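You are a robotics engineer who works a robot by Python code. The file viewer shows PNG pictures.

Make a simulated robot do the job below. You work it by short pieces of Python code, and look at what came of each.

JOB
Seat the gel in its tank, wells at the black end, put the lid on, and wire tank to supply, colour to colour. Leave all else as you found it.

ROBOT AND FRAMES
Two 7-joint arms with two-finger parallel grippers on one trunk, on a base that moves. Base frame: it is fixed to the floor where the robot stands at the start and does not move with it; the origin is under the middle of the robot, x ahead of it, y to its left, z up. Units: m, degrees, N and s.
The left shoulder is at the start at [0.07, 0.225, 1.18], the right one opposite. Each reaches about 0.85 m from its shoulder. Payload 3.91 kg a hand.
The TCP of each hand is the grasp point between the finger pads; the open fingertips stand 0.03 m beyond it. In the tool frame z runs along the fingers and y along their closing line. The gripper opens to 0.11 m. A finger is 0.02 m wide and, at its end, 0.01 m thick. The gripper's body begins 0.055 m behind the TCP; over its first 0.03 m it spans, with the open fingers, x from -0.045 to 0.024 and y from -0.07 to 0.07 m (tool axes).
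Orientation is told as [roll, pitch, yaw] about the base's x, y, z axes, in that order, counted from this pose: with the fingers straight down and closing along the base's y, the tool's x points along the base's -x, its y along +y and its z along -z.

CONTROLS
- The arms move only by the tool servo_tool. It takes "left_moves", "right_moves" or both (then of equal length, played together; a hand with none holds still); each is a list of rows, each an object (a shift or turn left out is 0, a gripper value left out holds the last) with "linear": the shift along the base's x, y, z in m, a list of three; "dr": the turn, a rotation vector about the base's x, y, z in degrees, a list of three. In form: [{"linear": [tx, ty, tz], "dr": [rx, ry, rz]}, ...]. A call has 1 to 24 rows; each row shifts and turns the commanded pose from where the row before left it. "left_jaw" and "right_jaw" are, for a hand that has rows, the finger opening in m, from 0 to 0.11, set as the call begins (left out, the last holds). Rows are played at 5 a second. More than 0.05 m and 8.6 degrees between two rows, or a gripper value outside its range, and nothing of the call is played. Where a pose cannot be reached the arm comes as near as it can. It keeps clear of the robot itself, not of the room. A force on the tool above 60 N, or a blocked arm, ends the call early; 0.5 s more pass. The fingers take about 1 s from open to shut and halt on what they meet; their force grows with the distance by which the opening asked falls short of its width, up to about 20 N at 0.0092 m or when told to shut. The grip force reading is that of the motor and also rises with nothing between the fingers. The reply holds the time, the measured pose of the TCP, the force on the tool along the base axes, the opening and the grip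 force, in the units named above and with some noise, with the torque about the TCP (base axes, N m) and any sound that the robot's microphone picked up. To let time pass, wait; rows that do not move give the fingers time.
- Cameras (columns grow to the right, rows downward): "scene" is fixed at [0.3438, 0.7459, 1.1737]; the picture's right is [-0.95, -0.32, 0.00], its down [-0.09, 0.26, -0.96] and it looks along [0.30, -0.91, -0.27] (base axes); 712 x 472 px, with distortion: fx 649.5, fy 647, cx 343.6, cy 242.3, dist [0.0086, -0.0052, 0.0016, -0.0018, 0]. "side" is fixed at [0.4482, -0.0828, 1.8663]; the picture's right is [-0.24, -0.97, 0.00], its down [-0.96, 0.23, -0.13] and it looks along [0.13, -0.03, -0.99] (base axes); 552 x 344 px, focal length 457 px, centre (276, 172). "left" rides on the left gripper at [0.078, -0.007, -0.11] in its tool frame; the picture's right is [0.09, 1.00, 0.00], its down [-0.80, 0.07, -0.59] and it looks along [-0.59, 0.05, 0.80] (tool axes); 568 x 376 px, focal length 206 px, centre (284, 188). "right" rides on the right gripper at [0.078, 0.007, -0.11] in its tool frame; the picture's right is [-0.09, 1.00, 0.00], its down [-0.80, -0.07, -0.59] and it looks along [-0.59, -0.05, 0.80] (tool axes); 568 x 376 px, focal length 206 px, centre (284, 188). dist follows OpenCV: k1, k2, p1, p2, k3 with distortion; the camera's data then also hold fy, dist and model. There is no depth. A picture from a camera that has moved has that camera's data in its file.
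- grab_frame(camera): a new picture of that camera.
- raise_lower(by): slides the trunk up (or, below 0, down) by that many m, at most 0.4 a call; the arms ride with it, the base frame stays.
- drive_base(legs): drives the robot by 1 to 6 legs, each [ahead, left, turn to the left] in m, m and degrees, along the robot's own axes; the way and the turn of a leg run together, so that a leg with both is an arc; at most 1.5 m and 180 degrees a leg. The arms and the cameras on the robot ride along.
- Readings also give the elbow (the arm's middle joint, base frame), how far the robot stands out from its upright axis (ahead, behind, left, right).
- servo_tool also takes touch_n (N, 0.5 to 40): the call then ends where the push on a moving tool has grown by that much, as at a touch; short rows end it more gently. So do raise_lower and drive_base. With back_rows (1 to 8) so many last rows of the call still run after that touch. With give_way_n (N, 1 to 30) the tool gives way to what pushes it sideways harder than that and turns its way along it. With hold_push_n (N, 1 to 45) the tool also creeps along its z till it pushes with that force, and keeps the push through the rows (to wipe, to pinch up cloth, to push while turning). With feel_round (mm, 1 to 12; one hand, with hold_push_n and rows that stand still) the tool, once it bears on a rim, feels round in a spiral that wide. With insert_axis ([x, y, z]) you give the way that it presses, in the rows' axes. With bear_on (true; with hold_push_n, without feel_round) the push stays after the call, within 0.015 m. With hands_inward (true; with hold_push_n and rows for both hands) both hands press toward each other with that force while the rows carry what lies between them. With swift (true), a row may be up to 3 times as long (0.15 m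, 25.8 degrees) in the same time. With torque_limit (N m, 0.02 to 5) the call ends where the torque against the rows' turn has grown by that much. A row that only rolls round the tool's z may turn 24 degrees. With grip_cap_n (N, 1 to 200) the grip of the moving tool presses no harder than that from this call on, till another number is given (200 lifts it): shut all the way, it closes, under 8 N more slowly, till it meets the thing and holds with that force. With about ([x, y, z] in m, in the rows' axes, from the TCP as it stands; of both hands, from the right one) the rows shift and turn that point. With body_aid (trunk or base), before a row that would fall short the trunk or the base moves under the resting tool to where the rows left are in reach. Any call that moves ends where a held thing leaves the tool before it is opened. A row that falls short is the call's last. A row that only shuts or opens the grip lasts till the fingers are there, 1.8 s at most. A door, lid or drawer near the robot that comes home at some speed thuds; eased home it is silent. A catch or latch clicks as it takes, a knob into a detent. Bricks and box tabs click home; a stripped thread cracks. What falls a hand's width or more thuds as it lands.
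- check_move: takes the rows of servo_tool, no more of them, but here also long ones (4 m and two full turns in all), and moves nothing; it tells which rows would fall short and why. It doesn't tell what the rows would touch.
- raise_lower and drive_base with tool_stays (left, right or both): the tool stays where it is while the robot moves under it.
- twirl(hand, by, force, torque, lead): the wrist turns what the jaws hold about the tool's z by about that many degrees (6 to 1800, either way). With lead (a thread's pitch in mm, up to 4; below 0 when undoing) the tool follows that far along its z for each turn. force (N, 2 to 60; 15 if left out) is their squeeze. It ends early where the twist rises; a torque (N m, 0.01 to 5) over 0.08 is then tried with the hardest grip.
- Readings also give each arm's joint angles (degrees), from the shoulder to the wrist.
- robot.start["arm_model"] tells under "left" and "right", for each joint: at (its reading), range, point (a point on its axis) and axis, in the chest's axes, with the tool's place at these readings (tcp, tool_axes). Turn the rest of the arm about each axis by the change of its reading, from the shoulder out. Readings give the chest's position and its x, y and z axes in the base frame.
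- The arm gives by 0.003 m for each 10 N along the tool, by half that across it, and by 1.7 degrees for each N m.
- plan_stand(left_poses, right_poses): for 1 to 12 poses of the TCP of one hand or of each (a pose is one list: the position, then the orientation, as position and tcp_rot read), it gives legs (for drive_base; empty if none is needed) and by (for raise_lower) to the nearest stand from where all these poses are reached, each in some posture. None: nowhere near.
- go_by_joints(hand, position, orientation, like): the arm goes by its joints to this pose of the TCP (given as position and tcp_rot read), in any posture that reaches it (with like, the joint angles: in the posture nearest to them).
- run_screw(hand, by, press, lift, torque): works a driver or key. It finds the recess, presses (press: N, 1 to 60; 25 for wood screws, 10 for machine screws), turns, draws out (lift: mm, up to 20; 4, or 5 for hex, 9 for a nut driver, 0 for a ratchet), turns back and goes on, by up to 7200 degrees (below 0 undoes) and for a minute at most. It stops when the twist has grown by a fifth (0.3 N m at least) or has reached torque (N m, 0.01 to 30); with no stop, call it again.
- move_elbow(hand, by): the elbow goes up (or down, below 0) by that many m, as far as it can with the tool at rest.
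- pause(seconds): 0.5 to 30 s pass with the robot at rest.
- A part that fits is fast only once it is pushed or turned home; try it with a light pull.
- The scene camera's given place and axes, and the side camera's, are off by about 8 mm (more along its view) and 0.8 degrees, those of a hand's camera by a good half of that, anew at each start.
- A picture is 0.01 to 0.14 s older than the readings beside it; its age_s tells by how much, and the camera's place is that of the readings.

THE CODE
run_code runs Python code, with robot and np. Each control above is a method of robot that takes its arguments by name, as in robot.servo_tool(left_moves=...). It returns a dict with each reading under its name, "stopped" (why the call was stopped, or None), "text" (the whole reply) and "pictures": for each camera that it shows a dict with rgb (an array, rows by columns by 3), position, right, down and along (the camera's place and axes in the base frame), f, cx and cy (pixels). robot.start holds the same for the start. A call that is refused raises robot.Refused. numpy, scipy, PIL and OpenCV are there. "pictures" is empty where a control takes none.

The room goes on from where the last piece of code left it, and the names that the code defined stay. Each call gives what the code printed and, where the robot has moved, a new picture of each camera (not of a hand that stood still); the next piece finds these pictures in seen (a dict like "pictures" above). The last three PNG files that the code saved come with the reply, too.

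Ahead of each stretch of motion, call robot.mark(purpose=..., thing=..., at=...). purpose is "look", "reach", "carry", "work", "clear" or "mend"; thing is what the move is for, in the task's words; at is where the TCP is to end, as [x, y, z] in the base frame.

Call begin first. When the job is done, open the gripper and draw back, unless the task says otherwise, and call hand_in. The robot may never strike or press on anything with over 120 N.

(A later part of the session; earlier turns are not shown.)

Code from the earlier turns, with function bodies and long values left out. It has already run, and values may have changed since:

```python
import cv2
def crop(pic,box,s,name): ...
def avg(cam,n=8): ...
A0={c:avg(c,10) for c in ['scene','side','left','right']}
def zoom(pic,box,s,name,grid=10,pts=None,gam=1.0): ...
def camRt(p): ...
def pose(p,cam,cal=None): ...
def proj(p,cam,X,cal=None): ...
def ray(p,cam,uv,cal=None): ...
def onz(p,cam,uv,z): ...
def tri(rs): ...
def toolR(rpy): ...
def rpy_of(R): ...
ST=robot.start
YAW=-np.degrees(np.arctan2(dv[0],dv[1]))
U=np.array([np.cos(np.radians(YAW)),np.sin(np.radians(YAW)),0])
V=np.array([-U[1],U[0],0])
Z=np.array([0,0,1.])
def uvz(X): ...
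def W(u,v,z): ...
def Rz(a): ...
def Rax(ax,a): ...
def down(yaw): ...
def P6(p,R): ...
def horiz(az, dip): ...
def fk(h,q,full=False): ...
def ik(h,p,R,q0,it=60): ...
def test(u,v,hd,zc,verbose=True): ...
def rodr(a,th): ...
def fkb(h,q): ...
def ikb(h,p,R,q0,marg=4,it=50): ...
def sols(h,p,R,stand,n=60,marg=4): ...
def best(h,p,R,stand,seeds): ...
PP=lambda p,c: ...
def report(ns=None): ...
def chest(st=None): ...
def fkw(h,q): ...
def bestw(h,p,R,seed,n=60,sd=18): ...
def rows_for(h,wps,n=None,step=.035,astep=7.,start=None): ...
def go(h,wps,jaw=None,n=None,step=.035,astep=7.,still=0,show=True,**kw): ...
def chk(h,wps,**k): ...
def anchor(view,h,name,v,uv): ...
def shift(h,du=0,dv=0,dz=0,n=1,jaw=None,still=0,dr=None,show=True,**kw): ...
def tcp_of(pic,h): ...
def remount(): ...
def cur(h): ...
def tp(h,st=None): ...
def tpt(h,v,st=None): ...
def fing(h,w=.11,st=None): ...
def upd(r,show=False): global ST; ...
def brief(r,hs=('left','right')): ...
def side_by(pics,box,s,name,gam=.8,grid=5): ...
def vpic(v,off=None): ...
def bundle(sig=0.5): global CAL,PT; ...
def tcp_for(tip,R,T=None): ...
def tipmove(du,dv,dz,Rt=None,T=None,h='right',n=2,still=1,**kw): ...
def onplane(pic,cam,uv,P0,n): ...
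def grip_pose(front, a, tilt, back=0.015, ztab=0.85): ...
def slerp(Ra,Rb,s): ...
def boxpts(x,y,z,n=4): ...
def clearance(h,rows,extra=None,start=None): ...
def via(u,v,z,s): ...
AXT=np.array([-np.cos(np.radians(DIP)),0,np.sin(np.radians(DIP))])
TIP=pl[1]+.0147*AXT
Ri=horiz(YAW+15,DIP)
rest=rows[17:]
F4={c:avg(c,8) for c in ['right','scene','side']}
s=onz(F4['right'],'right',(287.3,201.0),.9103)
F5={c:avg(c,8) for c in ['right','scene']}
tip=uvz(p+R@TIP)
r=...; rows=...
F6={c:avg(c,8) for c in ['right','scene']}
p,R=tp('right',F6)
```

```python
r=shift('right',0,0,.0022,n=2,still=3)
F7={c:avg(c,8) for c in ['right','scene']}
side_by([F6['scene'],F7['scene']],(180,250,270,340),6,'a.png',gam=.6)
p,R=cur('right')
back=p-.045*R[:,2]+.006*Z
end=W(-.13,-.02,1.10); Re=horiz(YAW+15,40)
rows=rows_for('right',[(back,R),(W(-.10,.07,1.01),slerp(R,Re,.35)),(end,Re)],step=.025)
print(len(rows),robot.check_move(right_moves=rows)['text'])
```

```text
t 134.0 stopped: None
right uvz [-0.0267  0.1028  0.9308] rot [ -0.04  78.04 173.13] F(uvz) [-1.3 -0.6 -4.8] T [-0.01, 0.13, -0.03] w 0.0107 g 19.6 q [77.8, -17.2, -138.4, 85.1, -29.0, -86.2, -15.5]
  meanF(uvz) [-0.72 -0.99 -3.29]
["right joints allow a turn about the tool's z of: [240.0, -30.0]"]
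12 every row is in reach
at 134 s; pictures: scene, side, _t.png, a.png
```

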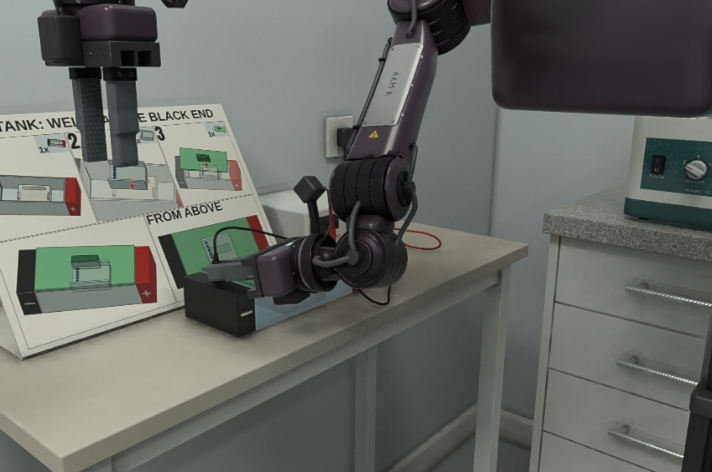

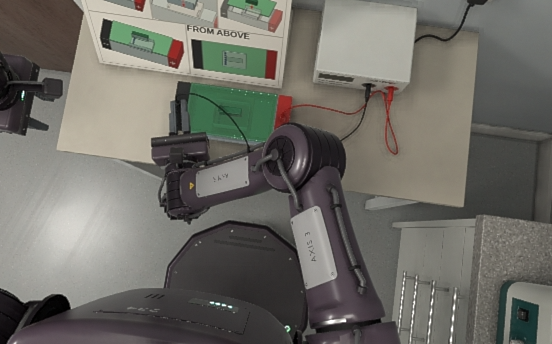

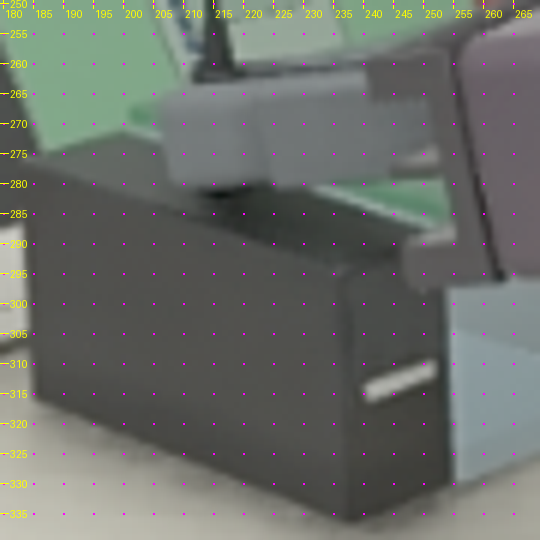

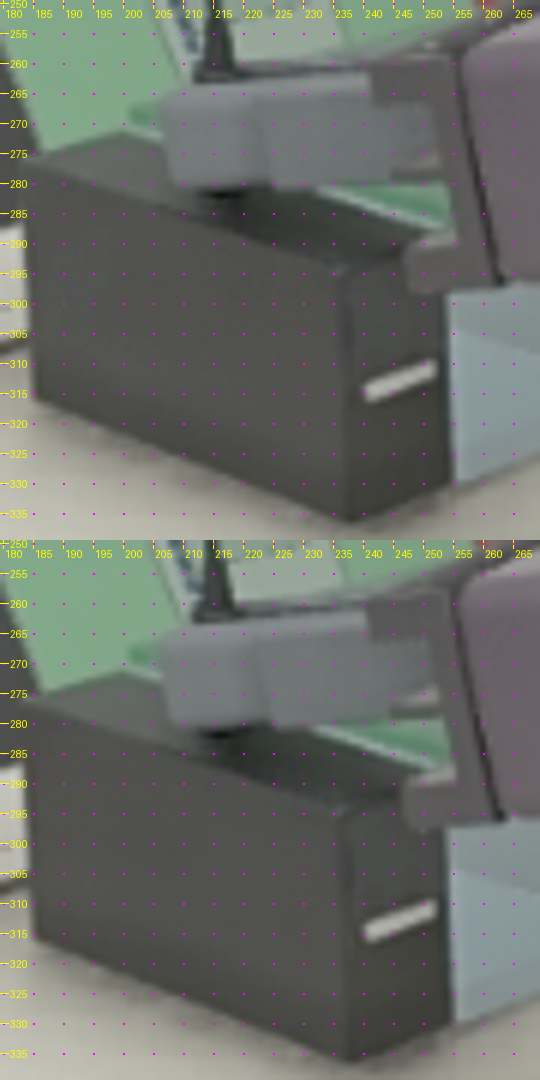

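```python
robot.mark(purpose='clear',thing='black lead, plug for the tank',at=end.tolist())
rows=[dict(linear=[0,0,-.0004]),dict(linear=[0,0,.0006])]+rows_for('right',[(back,R)],n=2)
r=upd(robot.servo_tool(right_moves=rows,right_jaw=0.022)); brief(r,['right'])
G1={c:avg(c,6) for c in ['right']}
rows=rows_for('right',[(W(-.10,.07,1.01),slerp(R,Re,.35)),(end,Re)],step=.025)
r=upd(robot.servo_tool(right_moves=rows,right_jaw=0.06)); brief(r)
G2={c:avg(c,8) for c in ['right','scene','side']}
zoom(G2['scene'],(175,180,455,345),5,'a.png',gam=.75,grid=20)
zoom(G1['right'],(235,95,345,215),8,'b.png',gam=.55)
zoom(G2['side'],(150,50,430,200),5,'c.png',grid=20)
```

```text
t 136.7 stopped: None
right uvz [-0.0701  0.092   0.9466] rot [ -1.26  78.18 171.98] F(uvz) [-0.2 -0.2 -0.4] T [0.01, 0.0, -0.01] w 0.0217 g 0.0 q [76.1, -13.2, -134.2, 93.9, -31.5, -94.8, -17.6]
["right joints allow a turn about the tool's z of: [0.0, -190.0]"]
t 139.4 stopped: None
left uvz [-0.0898  0.2923  1.1189] rot [ 0.02 -0.24 68.47] F(uvz) [-0.2  0.6 -0.4] T [-0.01, -0.01, 0.03] w 0.0407 g 0.1 q [140.4, 68.8, -134.7, 122.2, -84.4, 15.4, -132.2]
right uvz [-0.1284 -0.0198  1.101 ] rot [  0.18  49.97 173.43] F(uvz) [-0.   0.1 -0.5] T [0.0, -0.01, 0.03] w 0.0596 g 0.1 q [25.6, 27.1, -62.0, 141.2, -32.0, -97.6, -94.4]
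["right joints allow a turn about the tool's z of: [80.0, -90.0]"]
at 139 s; pictures: scene, right, side, a.png, b.png, c.png
```

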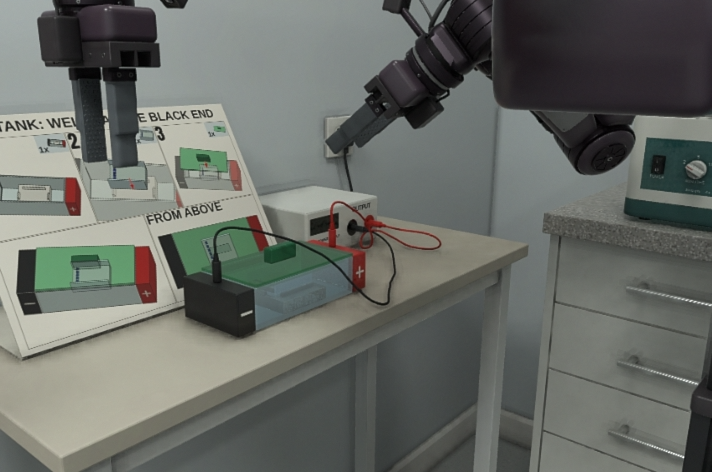

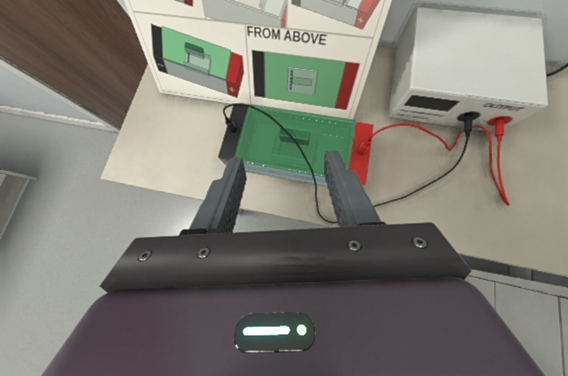

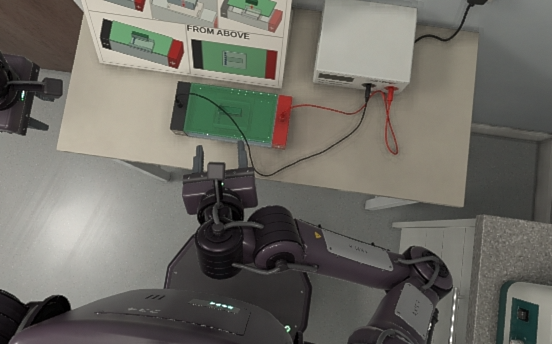

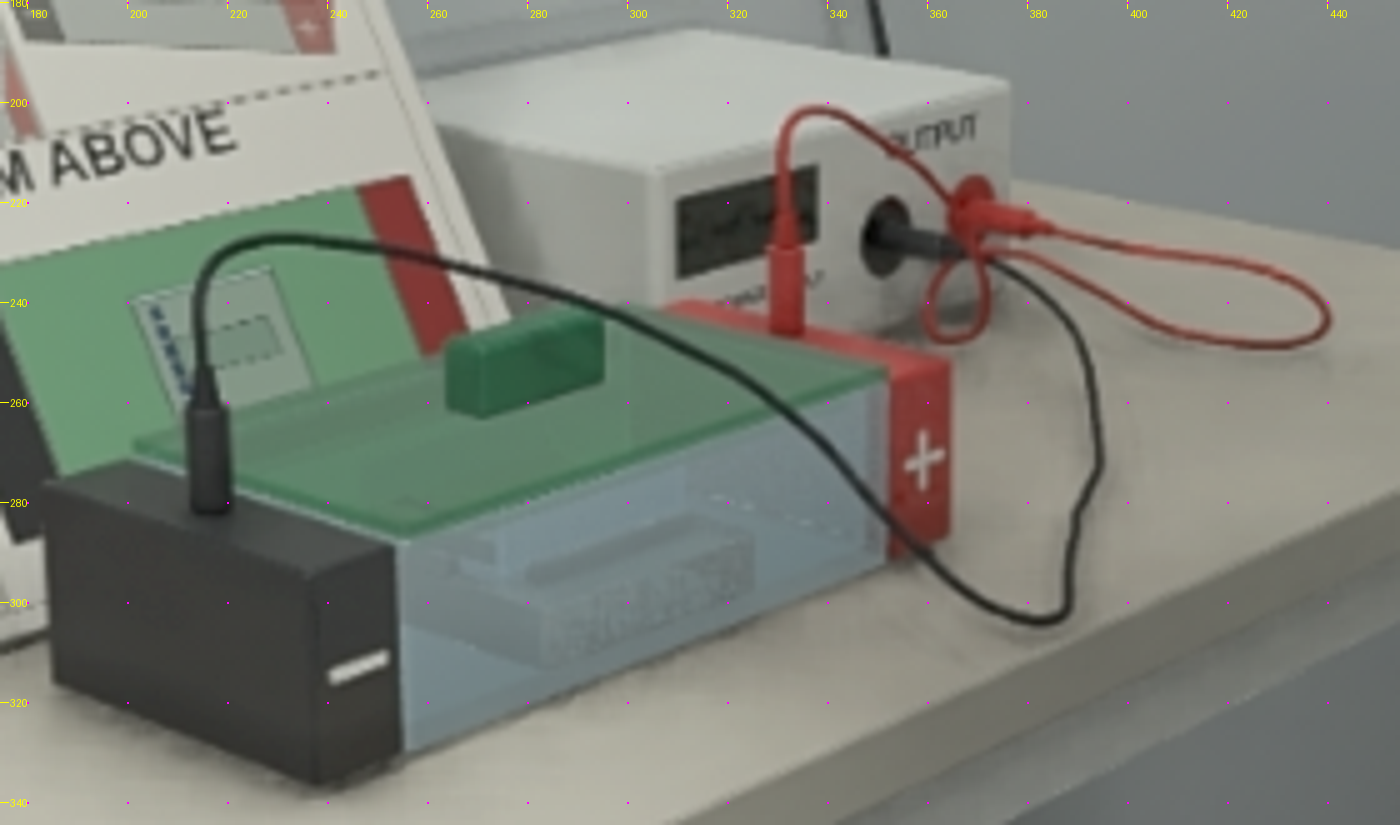

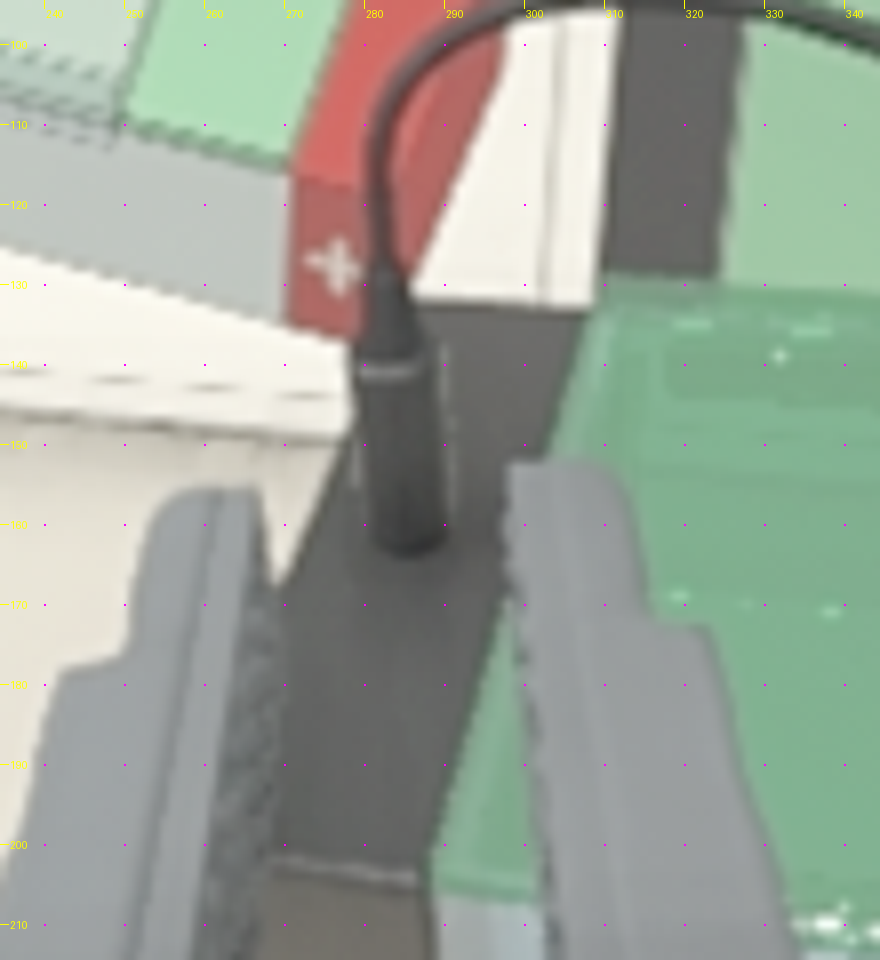

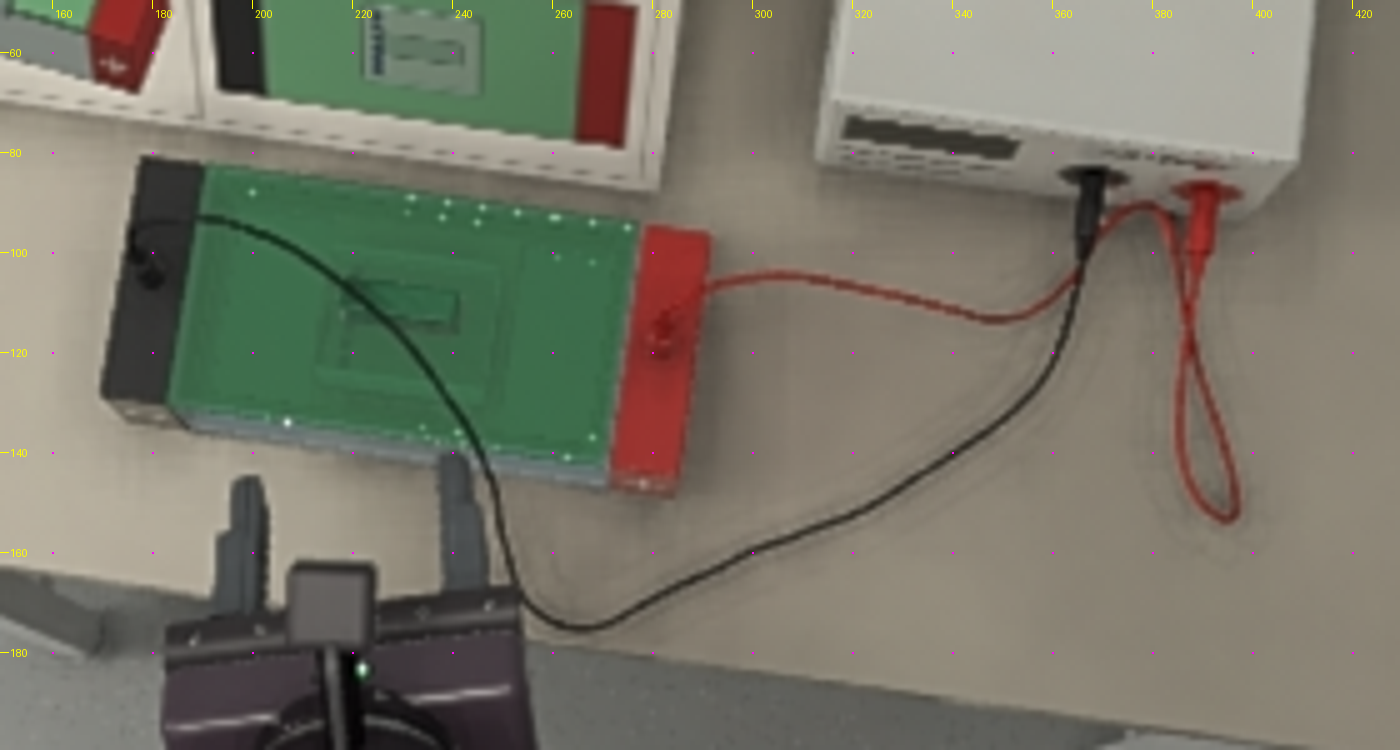

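```python
print(ST['right_elbow'],ST['left_elbow'])
def sh(cam,box):
    x0,y0,x1,y1=box
    a=cv2.cvtColor(A0[cam]['rgb'],cv2.COLOR_RGB2GRAY).astype(np.float32);b=cv2.cvtColor(G2[cam]['rgb'],cv2.COLOR_RGB2GRAY).astype(np.float32)
    m=cv2.matchTemplate(b[y0-4:y1+4,x0-4:x1+4],a[y0:y1,x0:x1],cv2.TM_CCOEFF_NORMED); j,i=np.unravel_index(m.argmax(),m.shape); return int(i-4),int(j-4),round(float(m.max()),3)
for n,c,b in[('tank black','scene',(178,295,258,340)),('tank red','side',(272,125,295,152)),('supply','side',(310,10,420,80)),('poster','side',(95,10,285,70)),('centrifuge','scene',(640,140,705,225)),('wall plug','side',(440,5,490,30))]: print(n,sh(c,b))
zoom(G2['right'],(210,85,400,195),7,'a.png',gam=.7,grid=20)
```

```text
[0.2998, -0.2951, 1.0762] [0.5807, 0.504, 1.404]
tank black (0, 0, 0.904)
tank red (0, 0, 0.8)
supply (0, 0, 0.993)
poster (0, 0, 0.998)
centrifuge (0, 0, 0.978)
wall plug (0, 0, 0.999)
at 139 s; pictures: a.png
```

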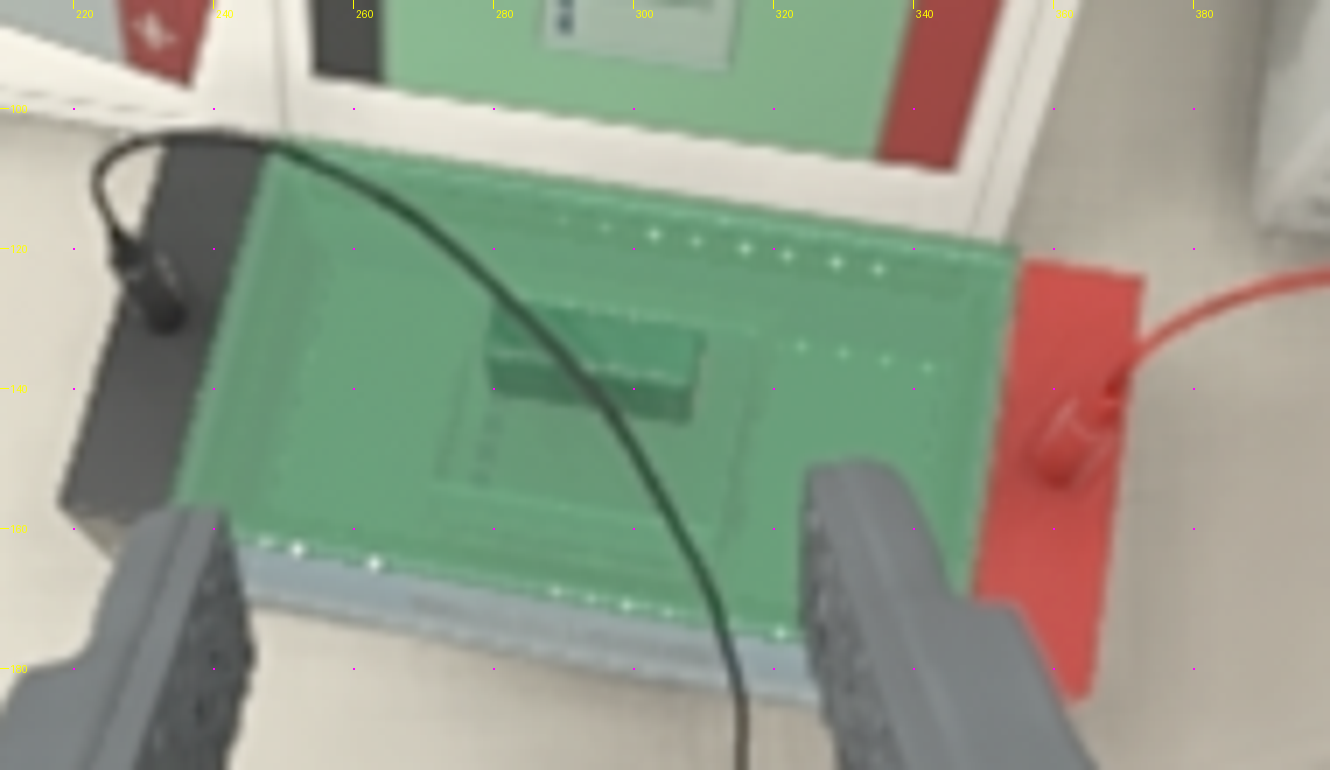

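Request:
hand_in()

```text
Handed in.
```

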